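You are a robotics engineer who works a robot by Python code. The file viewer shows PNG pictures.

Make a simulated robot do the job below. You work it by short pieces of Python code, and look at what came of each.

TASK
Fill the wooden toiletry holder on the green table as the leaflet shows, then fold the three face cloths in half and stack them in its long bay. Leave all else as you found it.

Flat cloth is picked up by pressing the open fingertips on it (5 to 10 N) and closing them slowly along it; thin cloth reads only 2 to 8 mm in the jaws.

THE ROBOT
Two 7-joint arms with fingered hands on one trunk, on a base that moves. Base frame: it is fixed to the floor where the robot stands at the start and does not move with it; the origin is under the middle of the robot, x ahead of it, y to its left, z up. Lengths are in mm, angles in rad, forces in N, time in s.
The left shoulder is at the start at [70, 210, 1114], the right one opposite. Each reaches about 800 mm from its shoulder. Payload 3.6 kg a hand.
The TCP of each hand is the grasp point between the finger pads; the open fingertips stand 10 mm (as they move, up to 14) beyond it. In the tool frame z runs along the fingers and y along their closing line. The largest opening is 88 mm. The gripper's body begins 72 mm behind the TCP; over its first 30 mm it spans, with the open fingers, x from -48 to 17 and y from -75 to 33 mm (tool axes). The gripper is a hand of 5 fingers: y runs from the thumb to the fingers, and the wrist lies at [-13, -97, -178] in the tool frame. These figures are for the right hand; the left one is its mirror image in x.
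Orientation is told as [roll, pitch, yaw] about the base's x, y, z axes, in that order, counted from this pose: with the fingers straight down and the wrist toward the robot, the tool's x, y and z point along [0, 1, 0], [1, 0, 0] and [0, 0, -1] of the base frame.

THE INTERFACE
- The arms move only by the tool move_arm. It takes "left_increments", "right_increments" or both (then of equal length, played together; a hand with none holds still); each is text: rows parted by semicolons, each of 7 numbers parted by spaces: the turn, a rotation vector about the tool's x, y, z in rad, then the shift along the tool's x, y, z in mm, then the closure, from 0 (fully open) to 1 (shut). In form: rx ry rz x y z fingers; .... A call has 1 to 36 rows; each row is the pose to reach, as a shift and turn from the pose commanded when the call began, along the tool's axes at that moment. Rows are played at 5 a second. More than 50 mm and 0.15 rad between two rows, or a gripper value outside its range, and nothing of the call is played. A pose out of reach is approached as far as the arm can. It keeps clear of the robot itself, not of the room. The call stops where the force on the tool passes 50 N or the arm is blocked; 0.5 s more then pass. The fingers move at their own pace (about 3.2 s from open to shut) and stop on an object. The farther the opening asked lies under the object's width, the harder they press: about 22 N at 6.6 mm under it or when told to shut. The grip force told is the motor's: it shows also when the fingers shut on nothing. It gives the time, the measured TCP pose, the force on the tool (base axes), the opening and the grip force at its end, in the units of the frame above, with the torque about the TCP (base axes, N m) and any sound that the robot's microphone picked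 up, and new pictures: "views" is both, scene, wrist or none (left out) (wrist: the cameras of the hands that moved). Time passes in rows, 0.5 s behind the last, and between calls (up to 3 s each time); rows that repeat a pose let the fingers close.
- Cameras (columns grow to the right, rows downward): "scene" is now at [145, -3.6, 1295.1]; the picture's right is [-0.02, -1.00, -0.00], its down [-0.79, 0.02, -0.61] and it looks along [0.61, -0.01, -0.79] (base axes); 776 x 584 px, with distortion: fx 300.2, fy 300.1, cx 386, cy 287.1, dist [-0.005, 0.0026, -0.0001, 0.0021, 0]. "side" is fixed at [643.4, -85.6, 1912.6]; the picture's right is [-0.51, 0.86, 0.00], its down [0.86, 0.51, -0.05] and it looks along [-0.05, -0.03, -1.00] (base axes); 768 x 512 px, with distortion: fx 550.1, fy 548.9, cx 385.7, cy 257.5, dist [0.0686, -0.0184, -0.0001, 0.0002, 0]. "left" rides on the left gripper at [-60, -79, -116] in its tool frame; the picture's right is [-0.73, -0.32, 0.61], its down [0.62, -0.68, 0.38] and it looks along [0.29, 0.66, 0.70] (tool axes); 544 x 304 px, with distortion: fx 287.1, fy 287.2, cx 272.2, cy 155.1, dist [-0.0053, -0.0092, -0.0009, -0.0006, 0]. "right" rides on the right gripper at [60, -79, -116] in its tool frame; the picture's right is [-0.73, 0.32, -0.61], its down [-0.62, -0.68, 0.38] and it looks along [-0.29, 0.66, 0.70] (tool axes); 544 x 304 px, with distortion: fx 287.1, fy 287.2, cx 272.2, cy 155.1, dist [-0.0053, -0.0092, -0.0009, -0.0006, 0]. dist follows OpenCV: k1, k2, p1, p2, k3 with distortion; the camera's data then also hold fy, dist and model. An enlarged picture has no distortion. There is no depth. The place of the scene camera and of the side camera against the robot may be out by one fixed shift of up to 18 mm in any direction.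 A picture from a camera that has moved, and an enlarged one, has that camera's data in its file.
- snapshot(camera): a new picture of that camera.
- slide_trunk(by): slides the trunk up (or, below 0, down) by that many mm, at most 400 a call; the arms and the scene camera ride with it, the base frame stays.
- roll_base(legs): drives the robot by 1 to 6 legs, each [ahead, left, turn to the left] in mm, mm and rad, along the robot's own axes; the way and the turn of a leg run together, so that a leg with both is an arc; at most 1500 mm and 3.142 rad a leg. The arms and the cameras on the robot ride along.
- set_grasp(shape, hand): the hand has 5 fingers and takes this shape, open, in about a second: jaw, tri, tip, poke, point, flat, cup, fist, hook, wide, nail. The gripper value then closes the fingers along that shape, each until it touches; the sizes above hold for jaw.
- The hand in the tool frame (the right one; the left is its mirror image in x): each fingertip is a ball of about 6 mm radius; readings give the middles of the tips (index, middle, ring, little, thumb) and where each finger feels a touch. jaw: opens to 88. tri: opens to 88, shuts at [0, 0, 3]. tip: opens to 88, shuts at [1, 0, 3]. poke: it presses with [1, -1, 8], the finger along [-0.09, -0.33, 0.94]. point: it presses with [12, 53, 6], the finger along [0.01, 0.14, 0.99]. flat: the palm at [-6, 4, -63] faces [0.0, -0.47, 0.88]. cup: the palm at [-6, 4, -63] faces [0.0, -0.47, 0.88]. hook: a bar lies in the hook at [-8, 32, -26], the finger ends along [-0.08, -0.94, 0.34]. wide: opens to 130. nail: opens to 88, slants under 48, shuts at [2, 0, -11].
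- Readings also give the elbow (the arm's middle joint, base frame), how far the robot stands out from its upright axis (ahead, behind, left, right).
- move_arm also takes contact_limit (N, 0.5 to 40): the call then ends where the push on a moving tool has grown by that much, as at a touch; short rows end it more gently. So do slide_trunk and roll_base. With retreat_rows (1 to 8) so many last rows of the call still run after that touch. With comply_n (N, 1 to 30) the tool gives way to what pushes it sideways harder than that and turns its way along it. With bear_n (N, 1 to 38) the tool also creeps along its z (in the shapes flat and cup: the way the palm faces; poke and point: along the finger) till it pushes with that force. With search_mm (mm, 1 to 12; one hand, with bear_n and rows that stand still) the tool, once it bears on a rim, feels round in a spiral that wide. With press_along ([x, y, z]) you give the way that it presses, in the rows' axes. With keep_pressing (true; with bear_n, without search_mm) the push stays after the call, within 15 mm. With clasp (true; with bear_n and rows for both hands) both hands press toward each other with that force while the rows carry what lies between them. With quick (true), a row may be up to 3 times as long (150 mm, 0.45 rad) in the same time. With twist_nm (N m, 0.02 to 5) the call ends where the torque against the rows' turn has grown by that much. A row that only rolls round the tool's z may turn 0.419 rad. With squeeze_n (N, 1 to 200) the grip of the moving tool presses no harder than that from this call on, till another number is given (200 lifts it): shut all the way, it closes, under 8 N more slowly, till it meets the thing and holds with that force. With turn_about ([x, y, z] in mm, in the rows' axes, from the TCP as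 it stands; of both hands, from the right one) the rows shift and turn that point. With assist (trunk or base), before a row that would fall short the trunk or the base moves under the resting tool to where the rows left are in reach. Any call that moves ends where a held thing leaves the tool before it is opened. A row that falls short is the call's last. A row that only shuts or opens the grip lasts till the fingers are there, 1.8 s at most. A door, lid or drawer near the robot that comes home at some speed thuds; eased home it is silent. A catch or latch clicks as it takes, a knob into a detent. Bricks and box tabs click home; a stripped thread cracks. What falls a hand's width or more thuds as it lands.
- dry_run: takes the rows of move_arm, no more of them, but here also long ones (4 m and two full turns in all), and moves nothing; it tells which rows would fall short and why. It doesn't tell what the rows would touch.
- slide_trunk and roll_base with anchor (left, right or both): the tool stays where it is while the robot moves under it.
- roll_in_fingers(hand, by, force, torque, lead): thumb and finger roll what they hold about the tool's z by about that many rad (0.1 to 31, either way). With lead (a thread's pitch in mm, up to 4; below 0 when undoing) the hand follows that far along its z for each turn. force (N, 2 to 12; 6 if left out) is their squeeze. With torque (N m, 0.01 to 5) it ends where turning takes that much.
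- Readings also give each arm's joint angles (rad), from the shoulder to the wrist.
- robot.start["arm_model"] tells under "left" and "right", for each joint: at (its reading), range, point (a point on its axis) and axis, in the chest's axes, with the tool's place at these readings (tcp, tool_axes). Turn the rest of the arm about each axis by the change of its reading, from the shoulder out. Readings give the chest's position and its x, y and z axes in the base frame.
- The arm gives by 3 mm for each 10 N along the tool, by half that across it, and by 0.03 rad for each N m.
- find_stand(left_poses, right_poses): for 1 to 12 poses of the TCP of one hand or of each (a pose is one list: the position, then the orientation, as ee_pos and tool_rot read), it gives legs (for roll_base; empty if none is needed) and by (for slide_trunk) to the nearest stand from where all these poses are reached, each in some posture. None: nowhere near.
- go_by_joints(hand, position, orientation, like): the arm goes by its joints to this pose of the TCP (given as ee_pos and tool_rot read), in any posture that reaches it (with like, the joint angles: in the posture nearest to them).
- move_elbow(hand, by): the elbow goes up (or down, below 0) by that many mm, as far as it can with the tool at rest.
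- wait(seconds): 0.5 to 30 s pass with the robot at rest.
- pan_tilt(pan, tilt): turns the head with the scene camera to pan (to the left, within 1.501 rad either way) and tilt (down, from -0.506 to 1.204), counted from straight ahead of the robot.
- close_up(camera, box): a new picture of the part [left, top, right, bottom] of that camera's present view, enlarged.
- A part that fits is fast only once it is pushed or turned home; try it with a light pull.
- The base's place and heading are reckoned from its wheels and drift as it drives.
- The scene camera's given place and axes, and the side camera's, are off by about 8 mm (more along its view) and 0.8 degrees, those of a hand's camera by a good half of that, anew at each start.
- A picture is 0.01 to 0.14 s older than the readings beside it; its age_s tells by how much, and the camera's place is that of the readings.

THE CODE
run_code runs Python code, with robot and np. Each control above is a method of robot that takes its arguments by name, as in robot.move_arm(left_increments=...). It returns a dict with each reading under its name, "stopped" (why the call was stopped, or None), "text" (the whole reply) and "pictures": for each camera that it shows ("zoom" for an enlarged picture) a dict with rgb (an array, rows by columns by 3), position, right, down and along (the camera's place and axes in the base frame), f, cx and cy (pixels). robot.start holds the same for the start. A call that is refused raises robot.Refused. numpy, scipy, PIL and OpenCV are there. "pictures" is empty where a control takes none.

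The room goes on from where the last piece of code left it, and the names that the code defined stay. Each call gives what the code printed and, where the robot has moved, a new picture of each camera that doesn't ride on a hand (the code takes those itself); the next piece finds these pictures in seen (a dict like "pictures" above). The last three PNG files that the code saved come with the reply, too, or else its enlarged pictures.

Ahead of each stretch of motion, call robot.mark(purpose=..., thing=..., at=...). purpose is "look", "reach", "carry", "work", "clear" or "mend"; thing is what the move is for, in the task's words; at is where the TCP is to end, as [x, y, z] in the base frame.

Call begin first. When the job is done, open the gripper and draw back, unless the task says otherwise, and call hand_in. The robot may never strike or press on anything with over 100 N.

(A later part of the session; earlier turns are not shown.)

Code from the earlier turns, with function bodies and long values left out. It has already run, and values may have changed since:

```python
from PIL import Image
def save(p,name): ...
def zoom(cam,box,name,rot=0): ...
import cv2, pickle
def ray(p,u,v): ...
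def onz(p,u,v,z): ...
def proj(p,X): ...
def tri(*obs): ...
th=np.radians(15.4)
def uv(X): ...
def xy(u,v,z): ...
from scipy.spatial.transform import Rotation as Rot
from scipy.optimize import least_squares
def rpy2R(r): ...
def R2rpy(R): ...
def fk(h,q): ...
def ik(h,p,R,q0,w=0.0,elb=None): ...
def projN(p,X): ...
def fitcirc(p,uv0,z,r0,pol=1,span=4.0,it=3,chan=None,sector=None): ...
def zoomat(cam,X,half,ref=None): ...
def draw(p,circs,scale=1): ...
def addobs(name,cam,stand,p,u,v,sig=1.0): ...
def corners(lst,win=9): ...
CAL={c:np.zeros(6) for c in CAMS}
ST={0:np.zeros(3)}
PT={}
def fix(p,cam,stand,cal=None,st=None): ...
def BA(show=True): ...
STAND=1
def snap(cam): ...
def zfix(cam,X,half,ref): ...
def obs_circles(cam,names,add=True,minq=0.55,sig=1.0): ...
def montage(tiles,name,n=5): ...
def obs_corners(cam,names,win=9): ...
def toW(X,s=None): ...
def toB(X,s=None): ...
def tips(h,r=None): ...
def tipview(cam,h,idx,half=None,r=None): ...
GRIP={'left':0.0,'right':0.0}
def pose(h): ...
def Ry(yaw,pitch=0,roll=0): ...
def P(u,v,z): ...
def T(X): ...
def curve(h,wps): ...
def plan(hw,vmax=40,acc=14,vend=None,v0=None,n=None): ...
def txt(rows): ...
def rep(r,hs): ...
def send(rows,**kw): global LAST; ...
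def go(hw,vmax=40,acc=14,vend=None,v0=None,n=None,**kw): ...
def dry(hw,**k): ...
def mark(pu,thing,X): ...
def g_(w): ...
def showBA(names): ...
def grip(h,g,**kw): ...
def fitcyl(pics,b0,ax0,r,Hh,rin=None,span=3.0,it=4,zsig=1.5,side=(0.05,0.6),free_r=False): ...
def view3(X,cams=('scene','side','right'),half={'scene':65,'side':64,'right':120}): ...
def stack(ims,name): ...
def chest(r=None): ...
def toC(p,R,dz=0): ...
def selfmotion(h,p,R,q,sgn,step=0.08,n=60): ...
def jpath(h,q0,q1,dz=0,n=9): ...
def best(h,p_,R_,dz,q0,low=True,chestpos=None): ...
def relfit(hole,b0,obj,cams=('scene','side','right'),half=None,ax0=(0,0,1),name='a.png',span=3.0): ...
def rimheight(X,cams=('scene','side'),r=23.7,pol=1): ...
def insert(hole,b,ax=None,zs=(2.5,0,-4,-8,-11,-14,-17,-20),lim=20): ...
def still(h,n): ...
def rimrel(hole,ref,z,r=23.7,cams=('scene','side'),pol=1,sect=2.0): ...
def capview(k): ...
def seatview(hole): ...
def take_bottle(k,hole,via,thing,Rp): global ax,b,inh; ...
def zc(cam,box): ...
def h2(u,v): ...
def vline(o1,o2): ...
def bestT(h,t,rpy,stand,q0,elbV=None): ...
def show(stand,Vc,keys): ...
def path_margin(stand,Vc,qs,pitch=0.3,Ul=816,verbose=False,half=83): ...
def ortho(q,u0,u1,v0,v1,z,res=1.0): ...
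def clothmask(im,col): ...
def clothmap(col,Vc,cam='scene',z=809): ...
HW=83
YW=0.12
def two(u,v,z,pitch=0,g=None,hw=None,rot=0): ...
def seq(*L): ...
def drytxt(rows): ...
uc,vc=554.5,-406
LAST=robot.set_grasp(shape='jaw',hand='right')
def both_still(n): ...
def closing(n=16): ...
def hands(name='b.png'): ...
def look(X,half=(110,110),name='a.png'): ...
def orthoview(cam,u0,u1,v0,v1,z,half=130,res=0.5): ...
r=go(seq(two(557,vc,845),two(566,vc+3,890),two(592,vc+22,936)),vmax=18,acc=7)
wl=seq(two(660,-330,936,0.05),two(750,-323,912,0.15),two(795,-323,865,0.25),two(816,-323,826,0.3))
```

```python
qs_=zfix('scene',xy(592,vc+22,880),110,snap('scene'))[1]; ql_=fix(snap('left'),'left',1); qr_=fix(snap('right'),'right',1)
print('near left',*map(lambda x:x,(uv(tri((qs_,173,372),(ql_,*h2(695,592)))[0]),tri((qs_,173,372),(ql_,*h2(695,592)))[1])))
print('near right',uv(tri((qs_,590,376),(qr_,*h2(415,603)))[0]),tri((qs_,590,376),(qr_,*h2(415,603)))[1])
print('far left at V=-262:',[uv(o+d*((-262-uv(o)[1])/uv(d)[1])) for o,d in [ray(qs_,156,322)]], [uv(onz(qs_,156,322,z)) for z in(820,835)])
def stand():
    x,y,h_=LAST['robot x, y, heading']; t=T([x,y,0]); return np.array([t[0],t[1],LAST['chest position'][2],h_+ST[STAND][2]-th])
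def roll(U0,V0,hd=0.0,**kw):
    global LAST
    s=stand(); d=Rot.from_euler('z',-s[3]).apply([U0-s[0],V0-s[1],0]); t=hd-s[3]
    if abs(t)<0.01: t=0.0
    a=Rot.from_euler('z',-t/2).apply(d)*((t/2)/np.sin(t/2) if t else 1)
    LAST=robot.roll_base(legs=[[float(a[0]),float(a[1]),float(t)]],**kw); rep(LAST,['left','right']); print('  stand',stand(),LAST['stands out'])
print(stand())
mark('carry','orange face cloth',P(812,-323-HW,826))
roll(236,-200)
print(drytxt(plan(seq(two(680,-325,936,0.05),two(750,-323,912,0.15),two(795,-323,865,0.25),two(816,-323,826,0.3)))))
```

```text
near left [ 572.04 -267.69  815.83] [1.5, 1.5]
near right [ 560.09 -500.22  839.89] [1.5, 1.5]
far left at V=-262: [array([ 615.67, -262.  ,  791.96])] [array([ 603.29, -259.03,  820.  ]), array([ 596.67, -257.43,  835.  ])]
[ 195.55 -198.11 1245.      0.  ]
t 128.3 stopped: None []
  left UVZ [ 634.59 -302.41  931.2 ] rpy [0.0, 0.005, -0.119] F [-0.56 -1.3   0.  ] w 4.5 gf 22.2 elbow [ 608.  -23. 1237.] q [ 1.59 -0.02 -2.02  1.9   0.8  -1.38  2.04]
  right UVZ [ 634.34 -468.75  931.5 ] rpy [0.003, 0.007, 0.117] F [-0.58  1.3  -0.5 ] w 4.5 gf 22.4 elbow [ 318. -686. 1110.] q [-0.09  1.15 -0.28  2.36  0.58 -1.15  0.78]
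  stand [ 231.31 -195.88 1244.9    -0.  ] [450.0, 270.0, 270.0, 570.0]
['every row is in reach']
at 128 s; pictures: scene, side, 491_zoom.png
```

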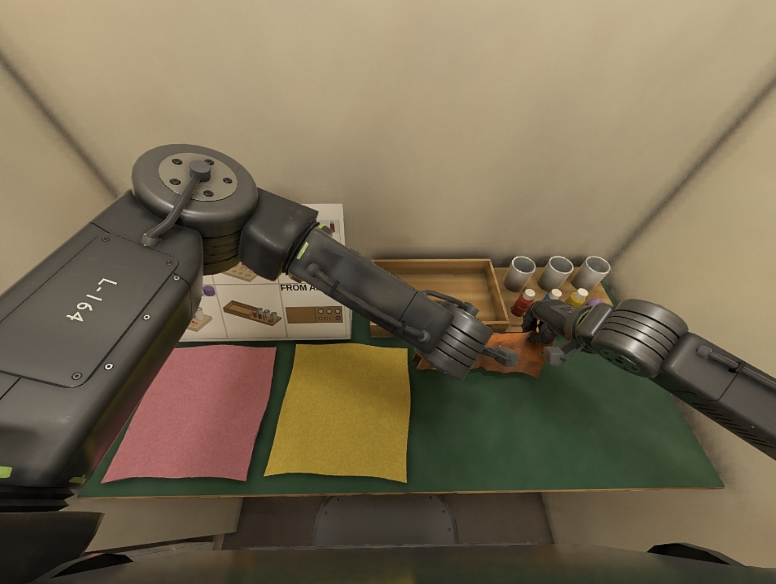

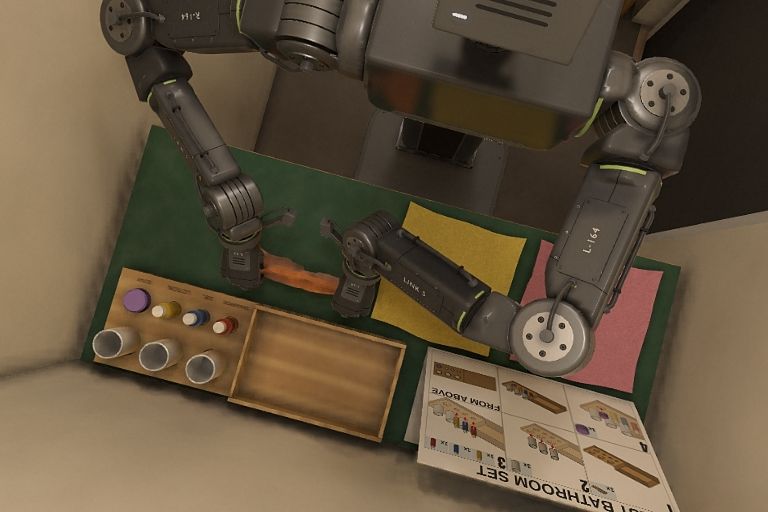

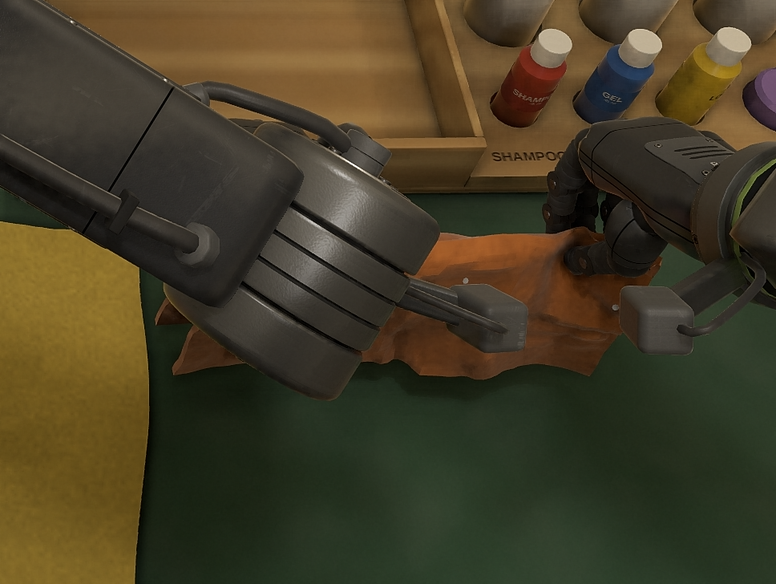

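```python
# landmarks for later stands
LM={}
for k in('H1','H2','H3'):
    X=PT[k]+[0,0,70.6]; q=zfix('side',X,65,snap('side'))[1]; c,rr,ql,E=fitcirc(q,projN(q,X)[0],X[2],23.7,span=4); LM[k]=c
    q=zfix('scene',X,65,snap('scene'))[1]; c2,rr,ql2,E=fitcirc(q,projN(q,X)[0],X[2],23.7,span=5); print(k,uv(c),ql,uv(c2-c),ql2)
r=go(seq(two(668,-338,946,0.03),two(720,-323,940,0.1),two(775,-323,908,0.18),two(818,-323,860,0.25)),vmax=22,acc=8)
hands(); look(xy(780,-323,830),(90,110))
```

```text
H1 [ 837.46 -527.81  895.47] 1.0 [ 0.25 -1.21  0.  ] 1.0
H2 [ 836.91 -615.17  895.47] 1.0 [ 0.2  -1.09  0.  ] 1.0
H3 [ 836.2  -701.6   895.47] 1.0 [-0.01 -1.19  0.  ] 1.0
t 135.0 stopped: None []
  left UVZ [ 816.84 -240.46  861.4 ] rpy [-0.002, 0.246, -0.122] F [-0.87 -0.9  -0.4 ] w 4.2 gf 22.0 elbow [ 605.  -12. 1189.] q [ 1.43  0.01 -2.04  1.03  1.28 -0.88  1.13]
  right UVZ [ 816.96 -406.18  861.  ] rpy [0.004, 0.244, 0.124] F [-0.85 -0.08 -0.5 ] w 2.4 gf 21.5 elbow [ 511. -569. 1085.] q [ 0.86  0.63 -1.03  1.38  0.81 -1.18  0.53]
at 135 s; pictures: scene, side, b.png, a.png
```

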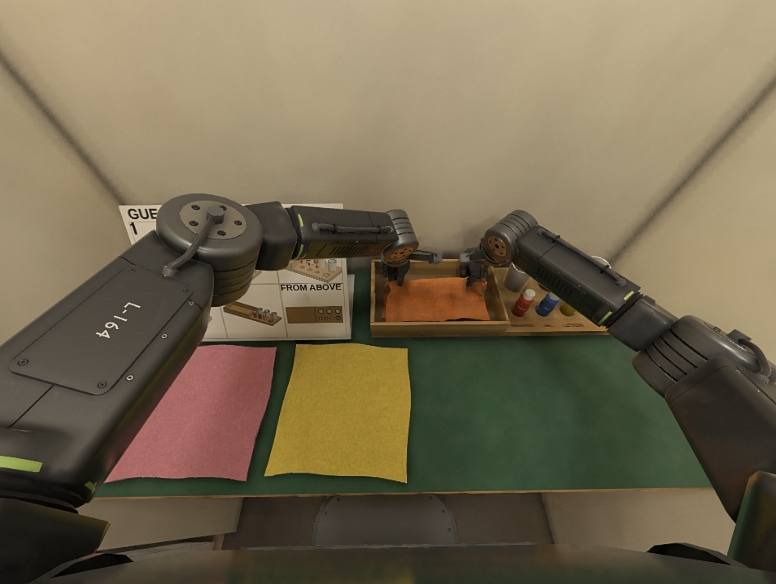

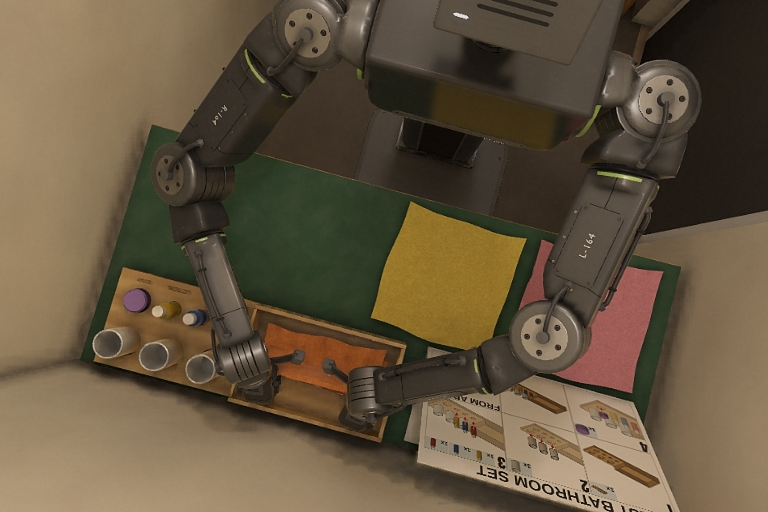

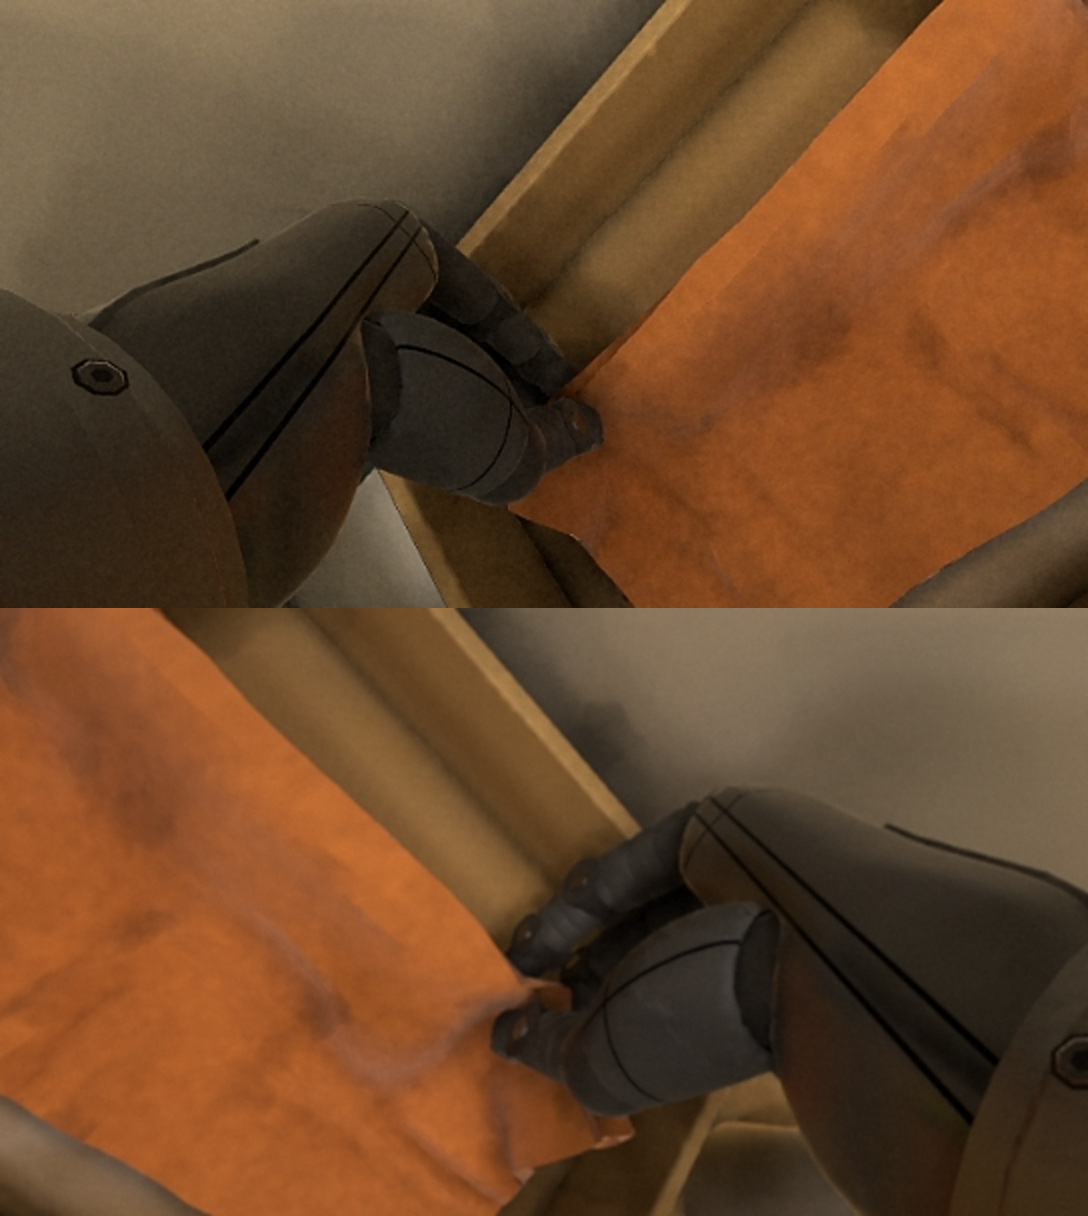

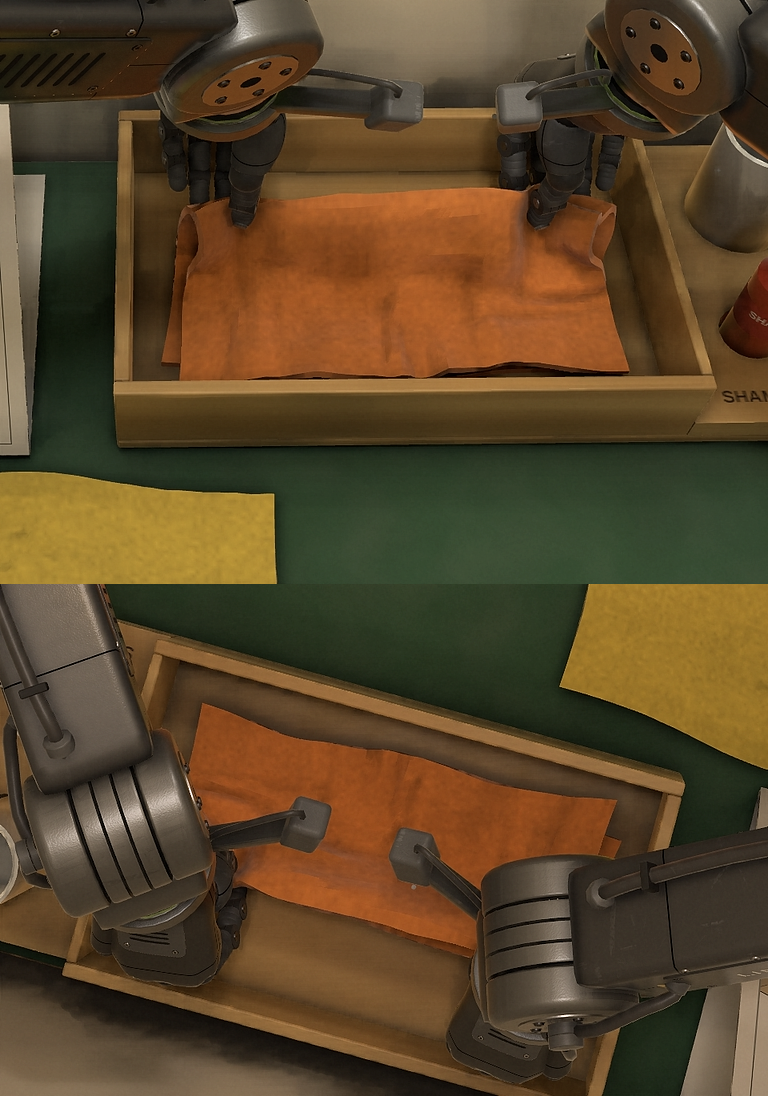

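```python
Image.fromarray(np.vstack([orthoview(c,690,900,-480,-165,817,half=105,res=0.35) for c in('side','scene')])).save('a.png')
q=zc('scene',[375,265,440,330]); Image.fromarray(np.clip(q['rgb']*1.5,0,255).astype(np.uint8)).save('b.png')
```

```text
at 135 s; pictures: a.png, b.png
```

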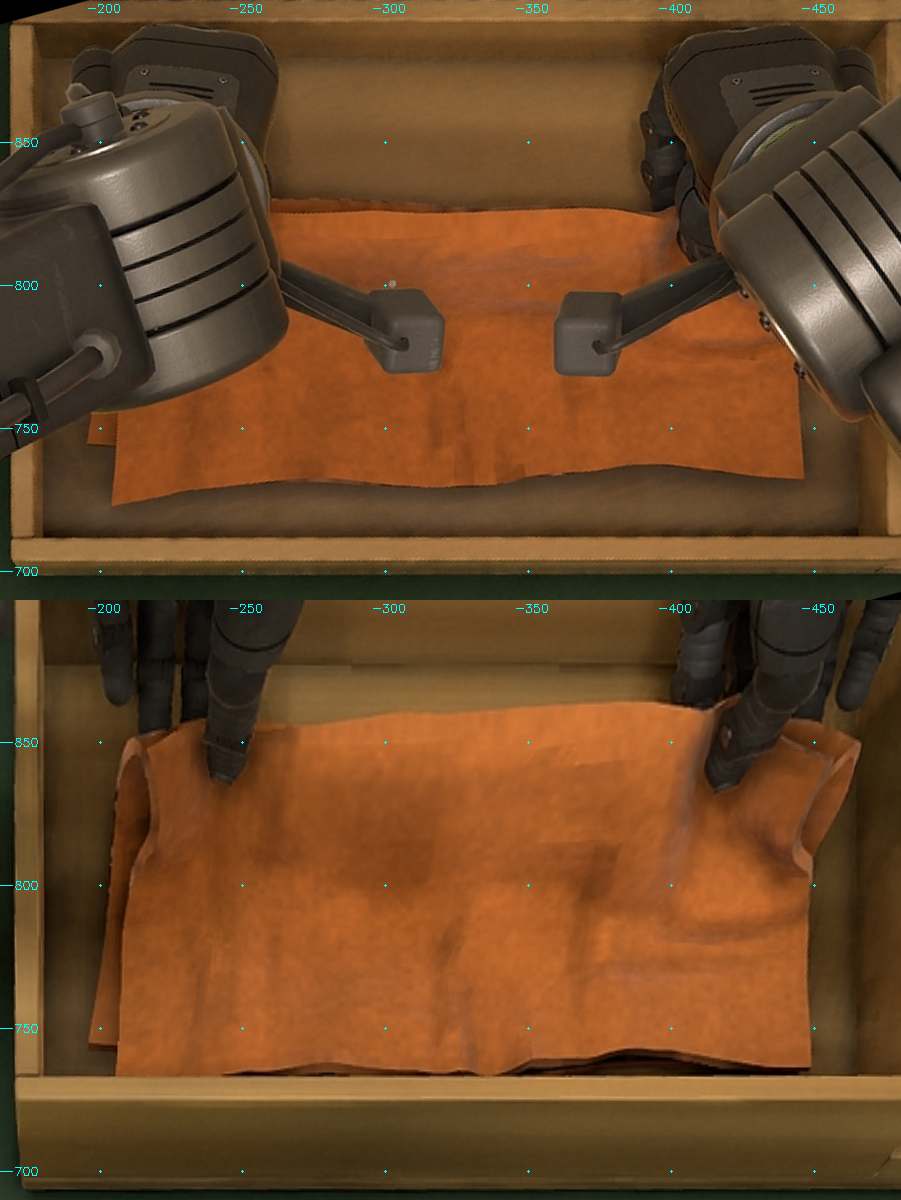

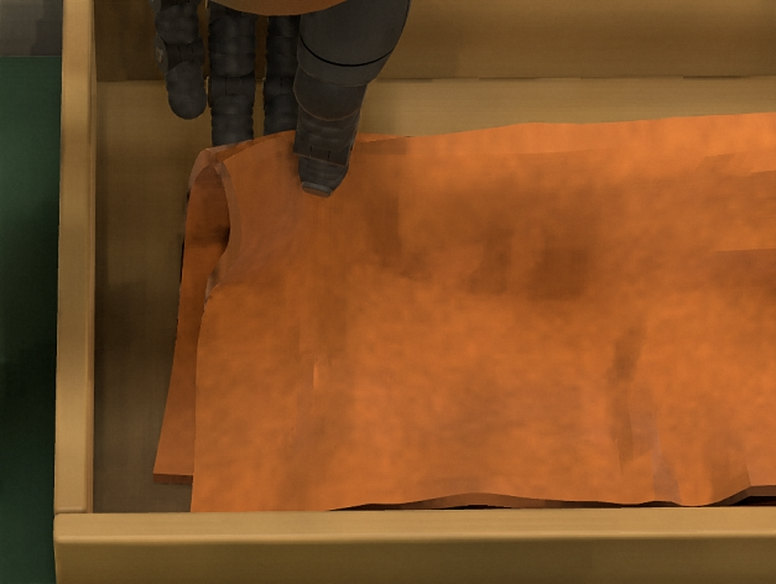

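```python
r=go(seq(two(829,-323,848,0.24),two(834,-323,838,0.2)),vmax=10,acc=6)
mark('clear','orange face cloth',P(835,-323-HW,890))
r=send({h:np.array([[0,0,0,0,0,0,g_(26)]]) for h in('left','right')})
hands(); look(xy(780,-323,830),(90,110))
```

```text
t 136.5 stopped: None []
  left UVZ [ 833.98 -239.56  837.6 ] rpy [0.004, 0.204, -0.12] F [-1.   -1.38 -0.3 ] w 3.8 gf 22.1 elbow [ 597.  -24. 1160.] q [ 1.33 -0.02 -1.97  0.89  1.19 -0.85  1.07]
  right UVZ [ 833.44 -405.82  838.3 ] rpy [-0.005, 0.203, 0.115] F [-0.55  0.26 -0.4 ] w 2.4 gf 22.2 elbow [ 515. -556. 1077.] q [ 0.85  0.58 -1.03  1.27  0.77 -1.08  0.5 ]
t 138.0 stopped: None ['right_touch: [-, [-11.0, 48.0, -28.6], -, -, -]']
  left UVZ [ 833.91 -239.43  837.8 ] rpy [0.004, 0.204, -0.12] F [-0.55  0.26 -0.5 ] w 26.6 gf 0.1 elbow [ 597.  -24. 1160.] q [ 1.33 -0.02 -1.97  0.89  1.19 -0.85  1.07]
  right UVZ [ 833.48 -406.04  838.1 ] rpy [-0.005, 0.203, 0.115] F [-1.3  -0.58 -0.8 ] w 25.9 gf 0.0 elbow [ 515. -556. 1077.] q [ 0.85  0.58 -1.03  1.27  0.77 -1.08  0.5 ]
at 138 s; pictures: scene, side, b.png, a.png
```

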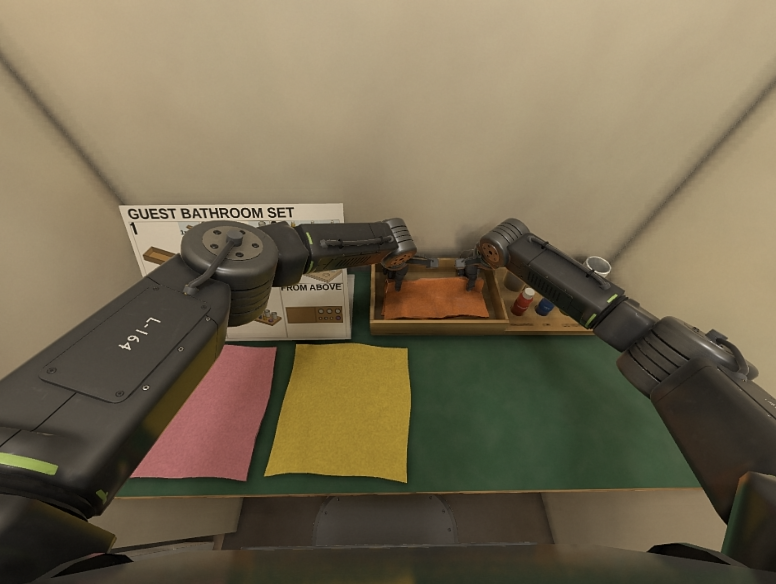

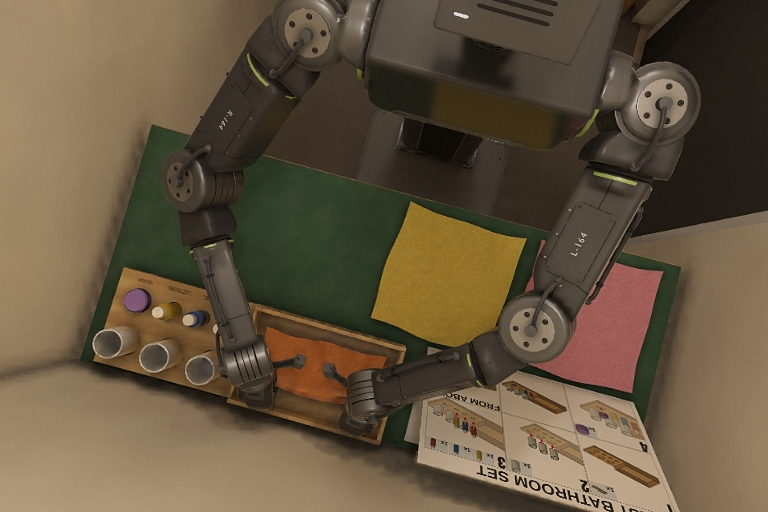

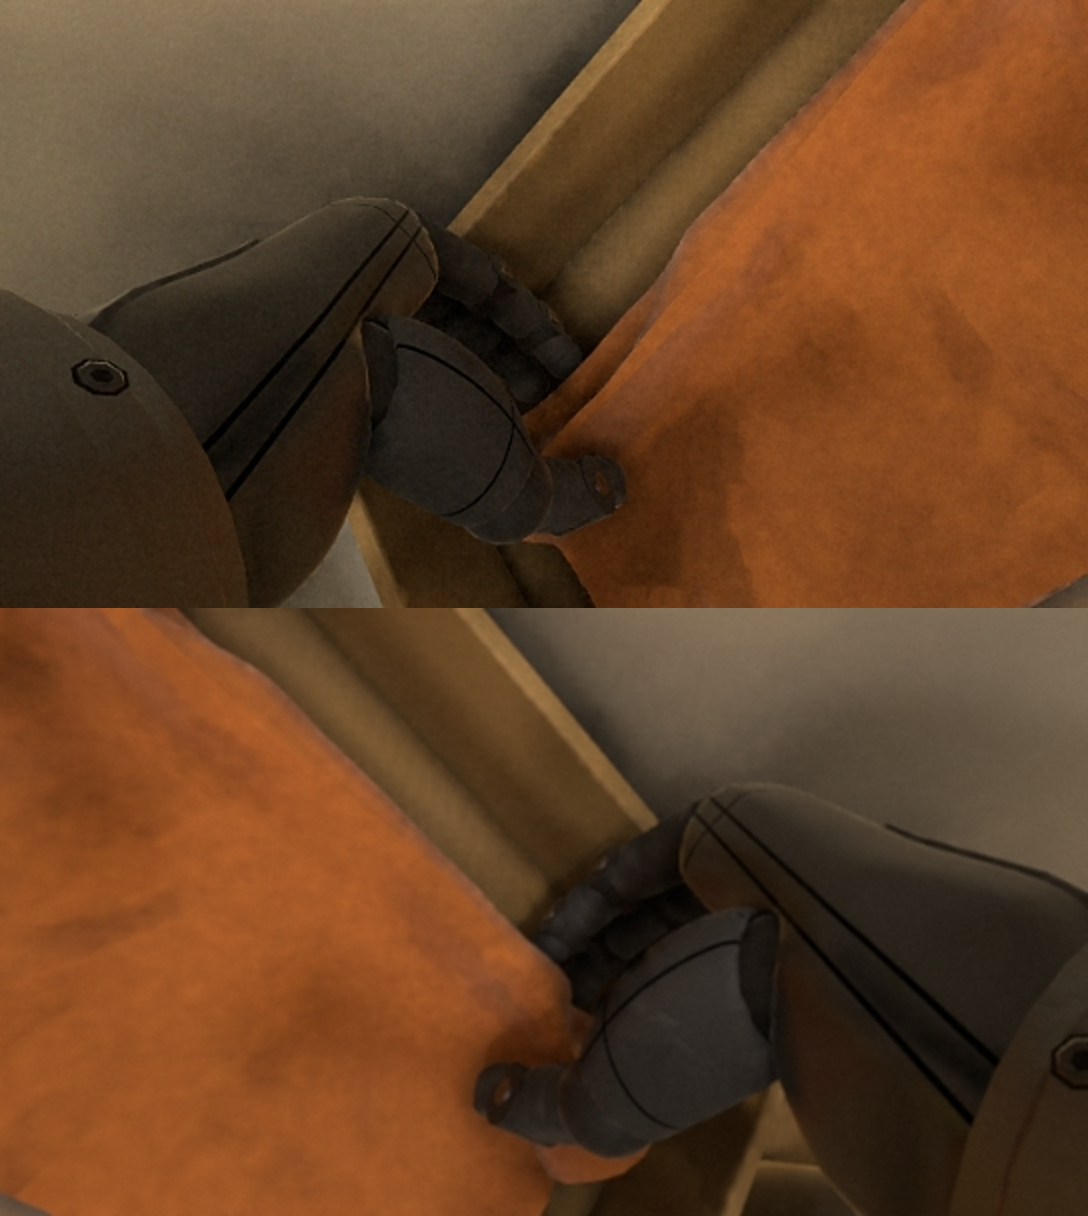

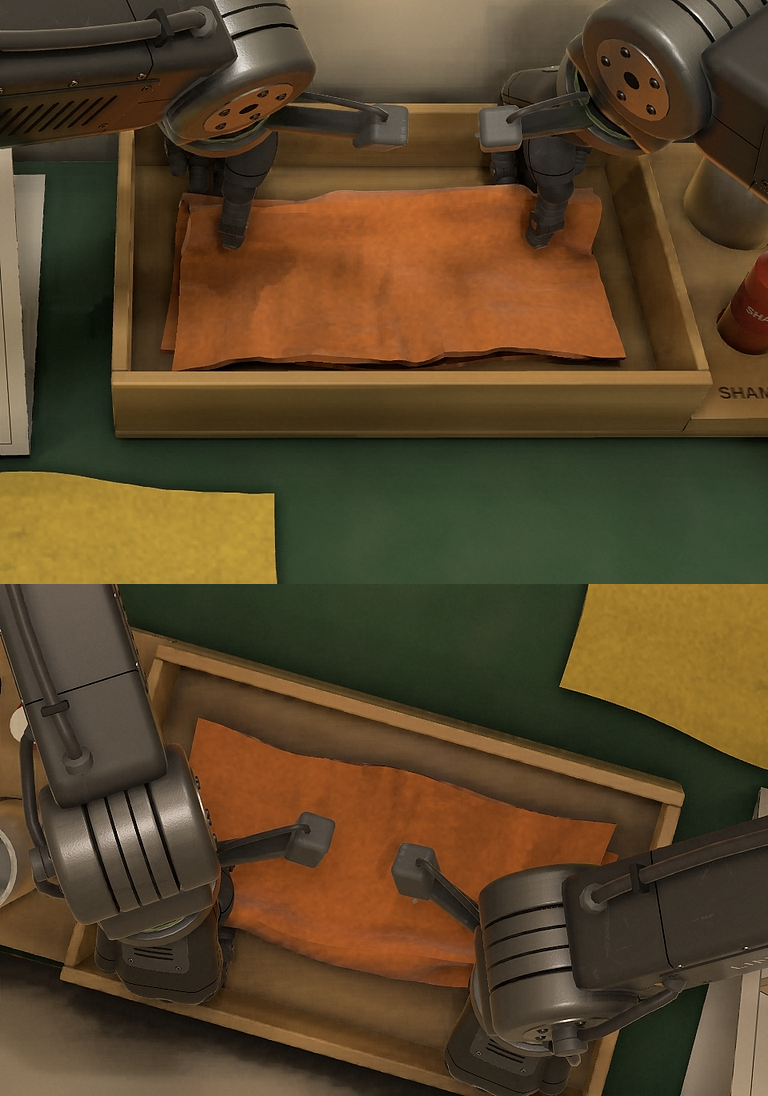

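```python
r=go(seq(two(829,-323,862,0.18,g_(28)),two(805,-312,915,0.1,g_(40)),two(740,-230,935,0.02,g_(58)),two(675,-140,900,0,g_(62))),vmax=35,acc=10) if False else None
def pm(stand_,K,qs,verbose=True):
    for h,s in(('left',1),('right',-1)):
        q=qs[h]
        for u,v,z,pi in K:
            q,e,m,j,el=bestT(h,(u,v+HW*s,z),(0,pi,-YW*s),stand_,q); print('  ',h,(u,v,z),f'e{e:.0f} m{m:.2f}j{j}',q.round(2),el.round())
qs={h:np.array(LAST[h+'_joint angles']) for h in('left','right')}
for st in[(110,-198,1245,0),(60,-198,1245,0)]:
    print(st); pm(st,[(552,-124,860,0),(552,-124,812,0),(565,-124,900,0),(565,-220,940,0),(560,-323,945,0)],qs)
for back in(120,170):
    print(back,drytxt(plan(seq(two(829,-323,862,0.18),two(805,-312,915,0.1),two(552+back,-124,890),two(552+back,-124,812),two(560+back,-124,900),two(555+back,-220,940),two(550+back,-323,945),two(775,-323,908,0.18),two(825,-323,850,0.2)),vmax=48,acc=30)))
```

```text
(110, -198, 1245, 0)
   left (552, -124, 860) e0 m0.38j6 [ 1.32  0.86 -2.04  2.1   0.33 -1.04  1.63] [ 387.  230. 1178.]
   left (552, -124, 812) e0 m0.43j6 [ 1.14  0.83 -1.95  1.97  0.22 -0.99  1.62] [ 379.  222. 1140.]
   left (565, -124, 900) e0 m0.37j4 [ 1.47  0.87 -2.07  2.14  0.46 -1.04  1.6 ] [ 392.  232. 1210.]
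   left (565, -220, 940) e0 m0.30j6 [ 1.74  0.47 -2.21  2.12  0.66 -1.11  1.9 ] [ 460.  133. 1276.]
   left (560, -323, 945) e0 m0.32j6 [ 1.82  0.08 -2.22  1.93  0.86 -1.09  2.06] [ 480.   14. 1303.]
   right (552, -124, 860) e0 m0.27j6 [ 1.51  0.27 -2.23  1.92  0.52 -1.15  2.02] [ 478. -466. 1211.]
   right (552, -124, 812) e0 m0.28j6 [ 1.34  0.28 -2.19  1.8   0.41 -1.13  1.97] [ 467. -469. 1160.]
   right (565, -124, 900) e0 m0.30j6 [ 1.64  0.28 -2.22  1.97  0.64 -1.12  2.  ] [ 480. -468. 1250.]
   right (565, -220, 940) e0 m0.32j6 [ 1.69  0.68 -2.17  2.18  0.6  -1.1   1.76] [ 432. -580. 1260.]
   right (560, -323, 945) e0 m0.27j4 [ 1.6   1.1  -2.07  2.24  0.59 -0.98  1.41] [ 340. -669. 1237.]
(60, -198, 1245, 0)
   left (552, -124, 860) e0 m0.47j6 [ 1.32  0.81 -1.97  1.92  0.44 -0.94  1.52] [ 349.  217. 1177.]
   left (552, -124, 812) e0 m0.52j6 [ 1.16  0.77 -1.89  1.8   0.34 -0.89  1.52] [ 343.  207. 1140.]
   left (565, -124, 900) e0 m0.46j6 [ 1.46  0.81 -2.    1.96  0.57 -0.95  1.48] [ 355.  219. 1207.]
   left (565, -220, 940) e0 m0.38j6 [ 1.68  0.49 -2.13  1.94  0.73 -1.03  1.71] [ 410.  135. 1261.]
   left (560, -323, 945) e0 m0.37j6 [ 1.74  0.13 -2.16  1.76  0.89 -1.04  1.86] [ 433.   28. 1281.]
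   right (552, -124, 860) e0 m0.36j6 [ 1.46  0.3  -2.13  1.75  0.58 -1.06  1.83] [ 425. -474. 1198.]
   right (552, -124, 812) e0 m0.38j6 [ 1.3   0.29 -2.08  1.63  0.46 -1.03  1.79] [ 414. -472. 1151.]
   right (565, -124, 900) e0 m0.38j6 [ 1.58  0.31 -2.14  1.79  0.69 -1.04  1.8 ] [ 428. -475. 1233.]
   right (565, -220, 940) e0 m0.40j6 [ 1.64  0.66 -2.09  1.99  0.69 -1.01  1.6 ] [ 386. -574. 1250.]
   right (560, -323, 945) e0 m0.46j4 [ 1.58  1.01 -2.    2.05  0.7  -0.91  1.3 ] [ 313. -653. 1235.]
120 ['every row is in reach']
170 ['every row is in reach']
at 138 s; pictures: scene, side
```

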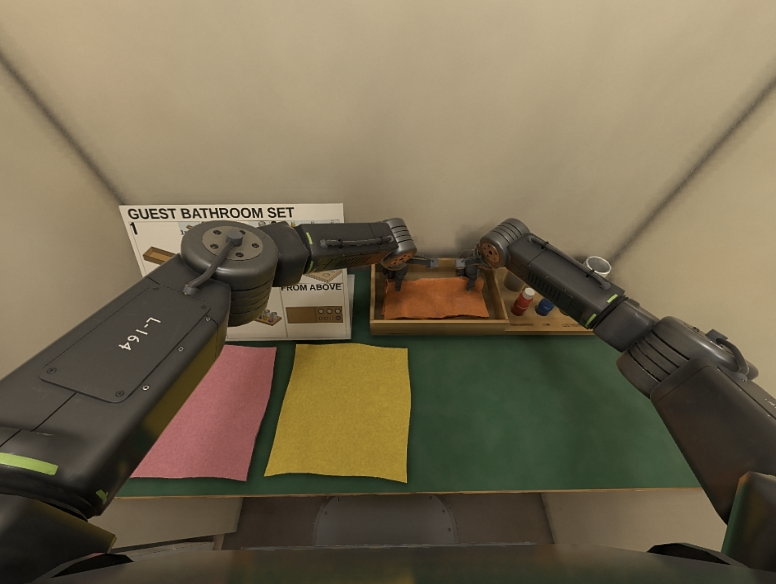

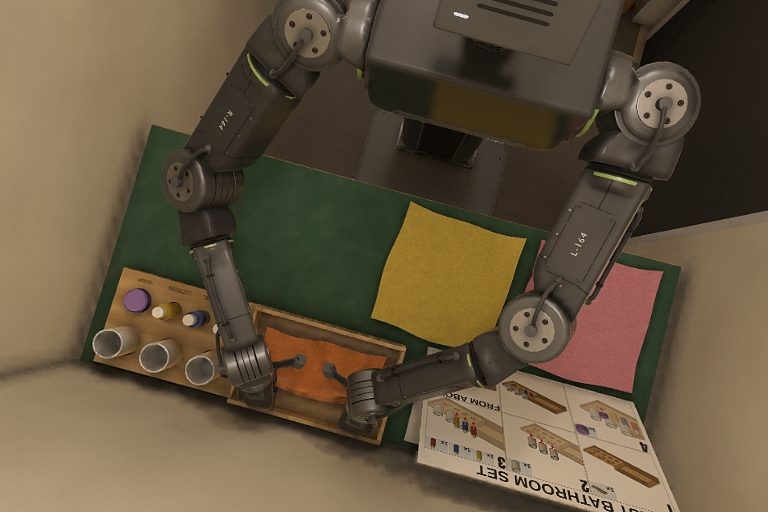

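```python
r=go(seq(two(828,-323,860,0.18,g_(28)),two(812,-315,900,0.12,g_(42)),two(775,-270,925,0.03,g_(60))),vmax=30,acc=9)
mark('reach','yellow face cloth',P(552,-124-HW,815))
roll(100,-200)
Image.fromarray(np.vstack([orthoview(c,690,900,-480,-165,820,half=105,res=0.35) for c in('side','scene')])).save('a.png')
```

```text
t 140.1 stopped: None []
  left UVZ [ 774.45 -186.65  924.5 ] rpy [-0.002, 0.028, -0.115] F [ 0.03  0.1  -0.2 ] w 60.9 gf 0.0 elbow [ 601.   89. 1232.] q [ 1.56  0.34 -2.01  1.69  0.81 -1.03  1.59]
  right UVZ [ 775.07 -352.82  924.9 ] rpy [-0.004, 0.035, 0.119] F [-0.34 -0.11 -0.4 ] w 62.3 gf 0.0 elbow [ 489. -593. 1086.] q [ 0.8   0.72 -1.02  1.85  0.58 -1.28  0.85]
t 142.1 stopped: None []
  left UVZ [ 646.45 -189.12  923.9 ] rpy [-0.002, 0.03, -0.113] F [-0.11  0.34  0.1 ] w 60.9 gf 0.0 elbow [ 470.   86. 1232.] q [ 1.56  0.34 -2.01  1.69  0.81 -1.03  1.59]
  right UVZ [ 647.45 -354.66  924.8 ] rpy [-0.002, 0.03, 0.122] F [-1.   -0.24 -0.2 ] w 62.3 gf 0.0 elbow [ 361. -597. 1086.] q [ 0.8   0.72 -1.02  1.85  0.57 -1.28  0.85]
  stand [ 103.96 -200.5  1247.3     0.  ] [610.0, 270.0, 360.0, 470.0]
at 142 s; pictures: scene, side, a.png
```

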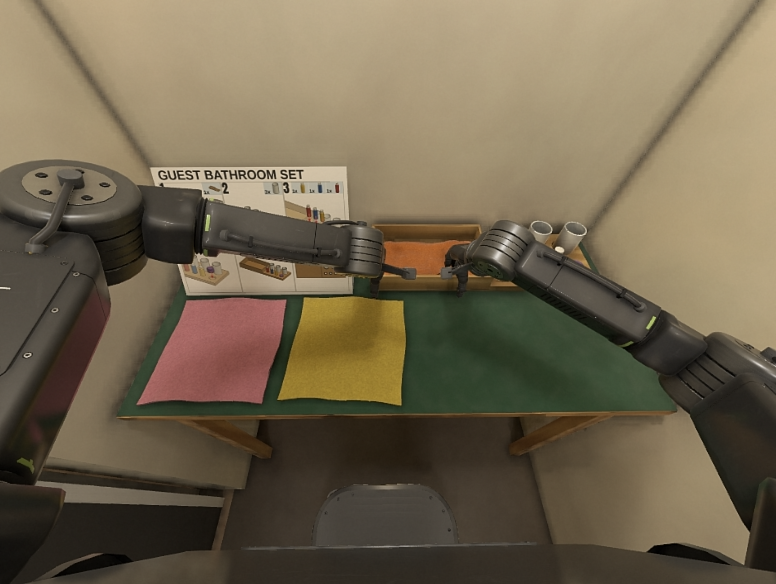

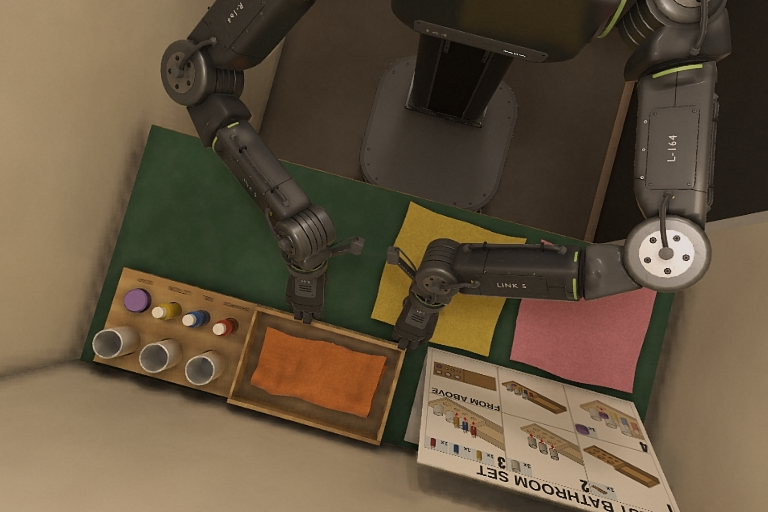

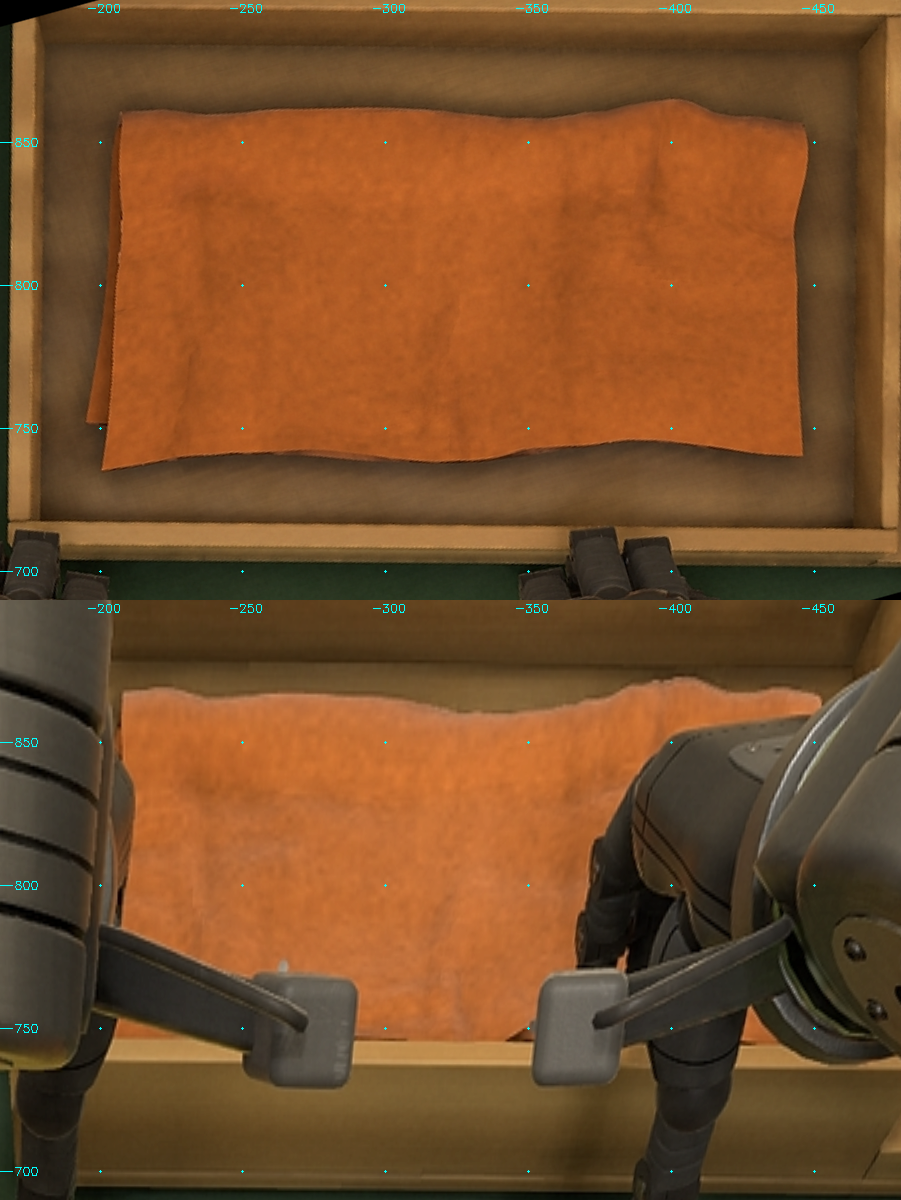

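```python
def register(names,extra=()):
    global STAND
    C,t=obs_corners('scene',names); new=max(ST)+1; ST[new]=ST[STAND].copy()
    def f(s):
        st=dict(ST); st[new]=s; rs=[]
        for k,cam,p_,c in C:
            q=fix(p_,'scene',new,CAL,st); rs+=list((onz(q,float(c[0]),float(c[1]),PT[k][2])-PT[k])[:2])
        return np.r_[rs,(s-ST[STAND])*[0.05,0.05,150]]
    so=least_squares(f,ST[new],loss='cauchy',f_scale=0.7,x_scale=[1,1,.001]); ST[new]=so.x; STAND=new
    print('registered',so.x*[1,1,1000],'res',np.round(so.fun[:-3],1)); return t
t=register(['y_nl','y_nr','y_fl','y_fr','p_nl','p_nr','p_fl','p_fr']); montage(t,'a.png',8)
print({k:uv(PT[k]).round(1) for k in PT if k[:2] in('y_','p_')})
cs=np.array([uv(PT['y_'+k]) for k in('nl','nr','fl','fr')]); c0=cs.mean(0); lft=(cs[0]+cs[2]-cs[1]-cs[3]); rot=-np.arctan2(lft[0],lft[1]); print(c0,rot)
uc,vc=c0[0]+0.0,c0[1]-1.0
wd=seq(two(600,-175,895,0,g_(62),rot=rot*0.6),two(uc+3,vc-3,848,0,g_(62),rot=rot),two(uc,vc,817,0,g_(62),rot=rot))
rows=plan({h:wd[h]+seq(two(uc,vc,809,rot=rot),two(uc+5,vc-5,900,rot=rot),two(uc+5,-230,945),two(uc,-323,948))[h] for h in wd},vmax=48,acc=30); s=drytxt(rows); print(s)
if 'every row' in s[0]:
    r=go(wd,vmax=32,acc=9); print(r['stands out'])
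    r=send(both_still(4),bear_n=7); look(xy(uc,vc,815),(110,130),'b.png')
```

```text
registered [ 1.98 -3.35  2.3 ] res [-0.2 -0.   0.1 -0.4  0.1 -0.1  0.2 -0.2 -0.3  0.4 -0.2  0.   0.1  0.2  0.2  0. ]
{'p_fl': array([675.9, 283.5, 808.4]), 'p_fr': array([676.3,  36.5, 809.6]), 'p_nl': array([426.1, 284.9, 810.8]), 'p_nr': array([426.2,  38.3, 809.8]), 'y_fl': array([683.1,  -5.6, 809. ]), 'y_fr': array([ 670.5, -252.8,  809.9]), 'y_nl': array([433. ,   9.4, 810.2]), 'y_nr': array([ 420.7, -237.1,  809.8])}
[ 551.83 -121.55  809.69] -0.05032476517840751
['every row is in reach']
t 145.6 stopped: None []
  left UVZ [554.84 -40.29 817.9 ] rpy [-0.0, -0.004, -0.168] F [-0.18  0.47  0.1 ] w 62.6 gf 0.0 elbow [ 393.  210. 1176.] q [ 1.33  0.8  -2.17  1.97  0.21 -0.9   1.74]
  right UVZ [ 546.4  -206.02  817.7 ] rpy [-0.0, 0.002, 0.071] F [-0.13  0.66 -0.3 ] w 64.0 gf 0.0 elbow [ 407. -506. 1068.] q [ 0.93  0.4  -1.68  1.8   0.24 -1.34  1.57]
[520.0, 270.0, 490.0, 360.0]
t 147.1 stopped: None []
  left UVZ [555.21 -40.08 812.1 ] rpy [0.0, -0.007, -0.167] F [0.01 1.55 5.5 ] w 61.6 gf 0.2 elbow [ 394.  208. 1172.] q [ 1.31  0.79 -2.17  1.94  0.2  -0.89  1.74]
  right UVZ [ 547.35 -205.96  811.9 ] rpy [-0.0, -0.004, 0.071] F [ 0.61 -0.06  8.5 ] w 55.6 gf 2.2 elbow [ 405. -505. 1065.] q [ 0.92  0.4  -1.68  1.78  0.22 -1.32  1.57]
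at 147 s; pictures: scene, side, a.png, b.png
```

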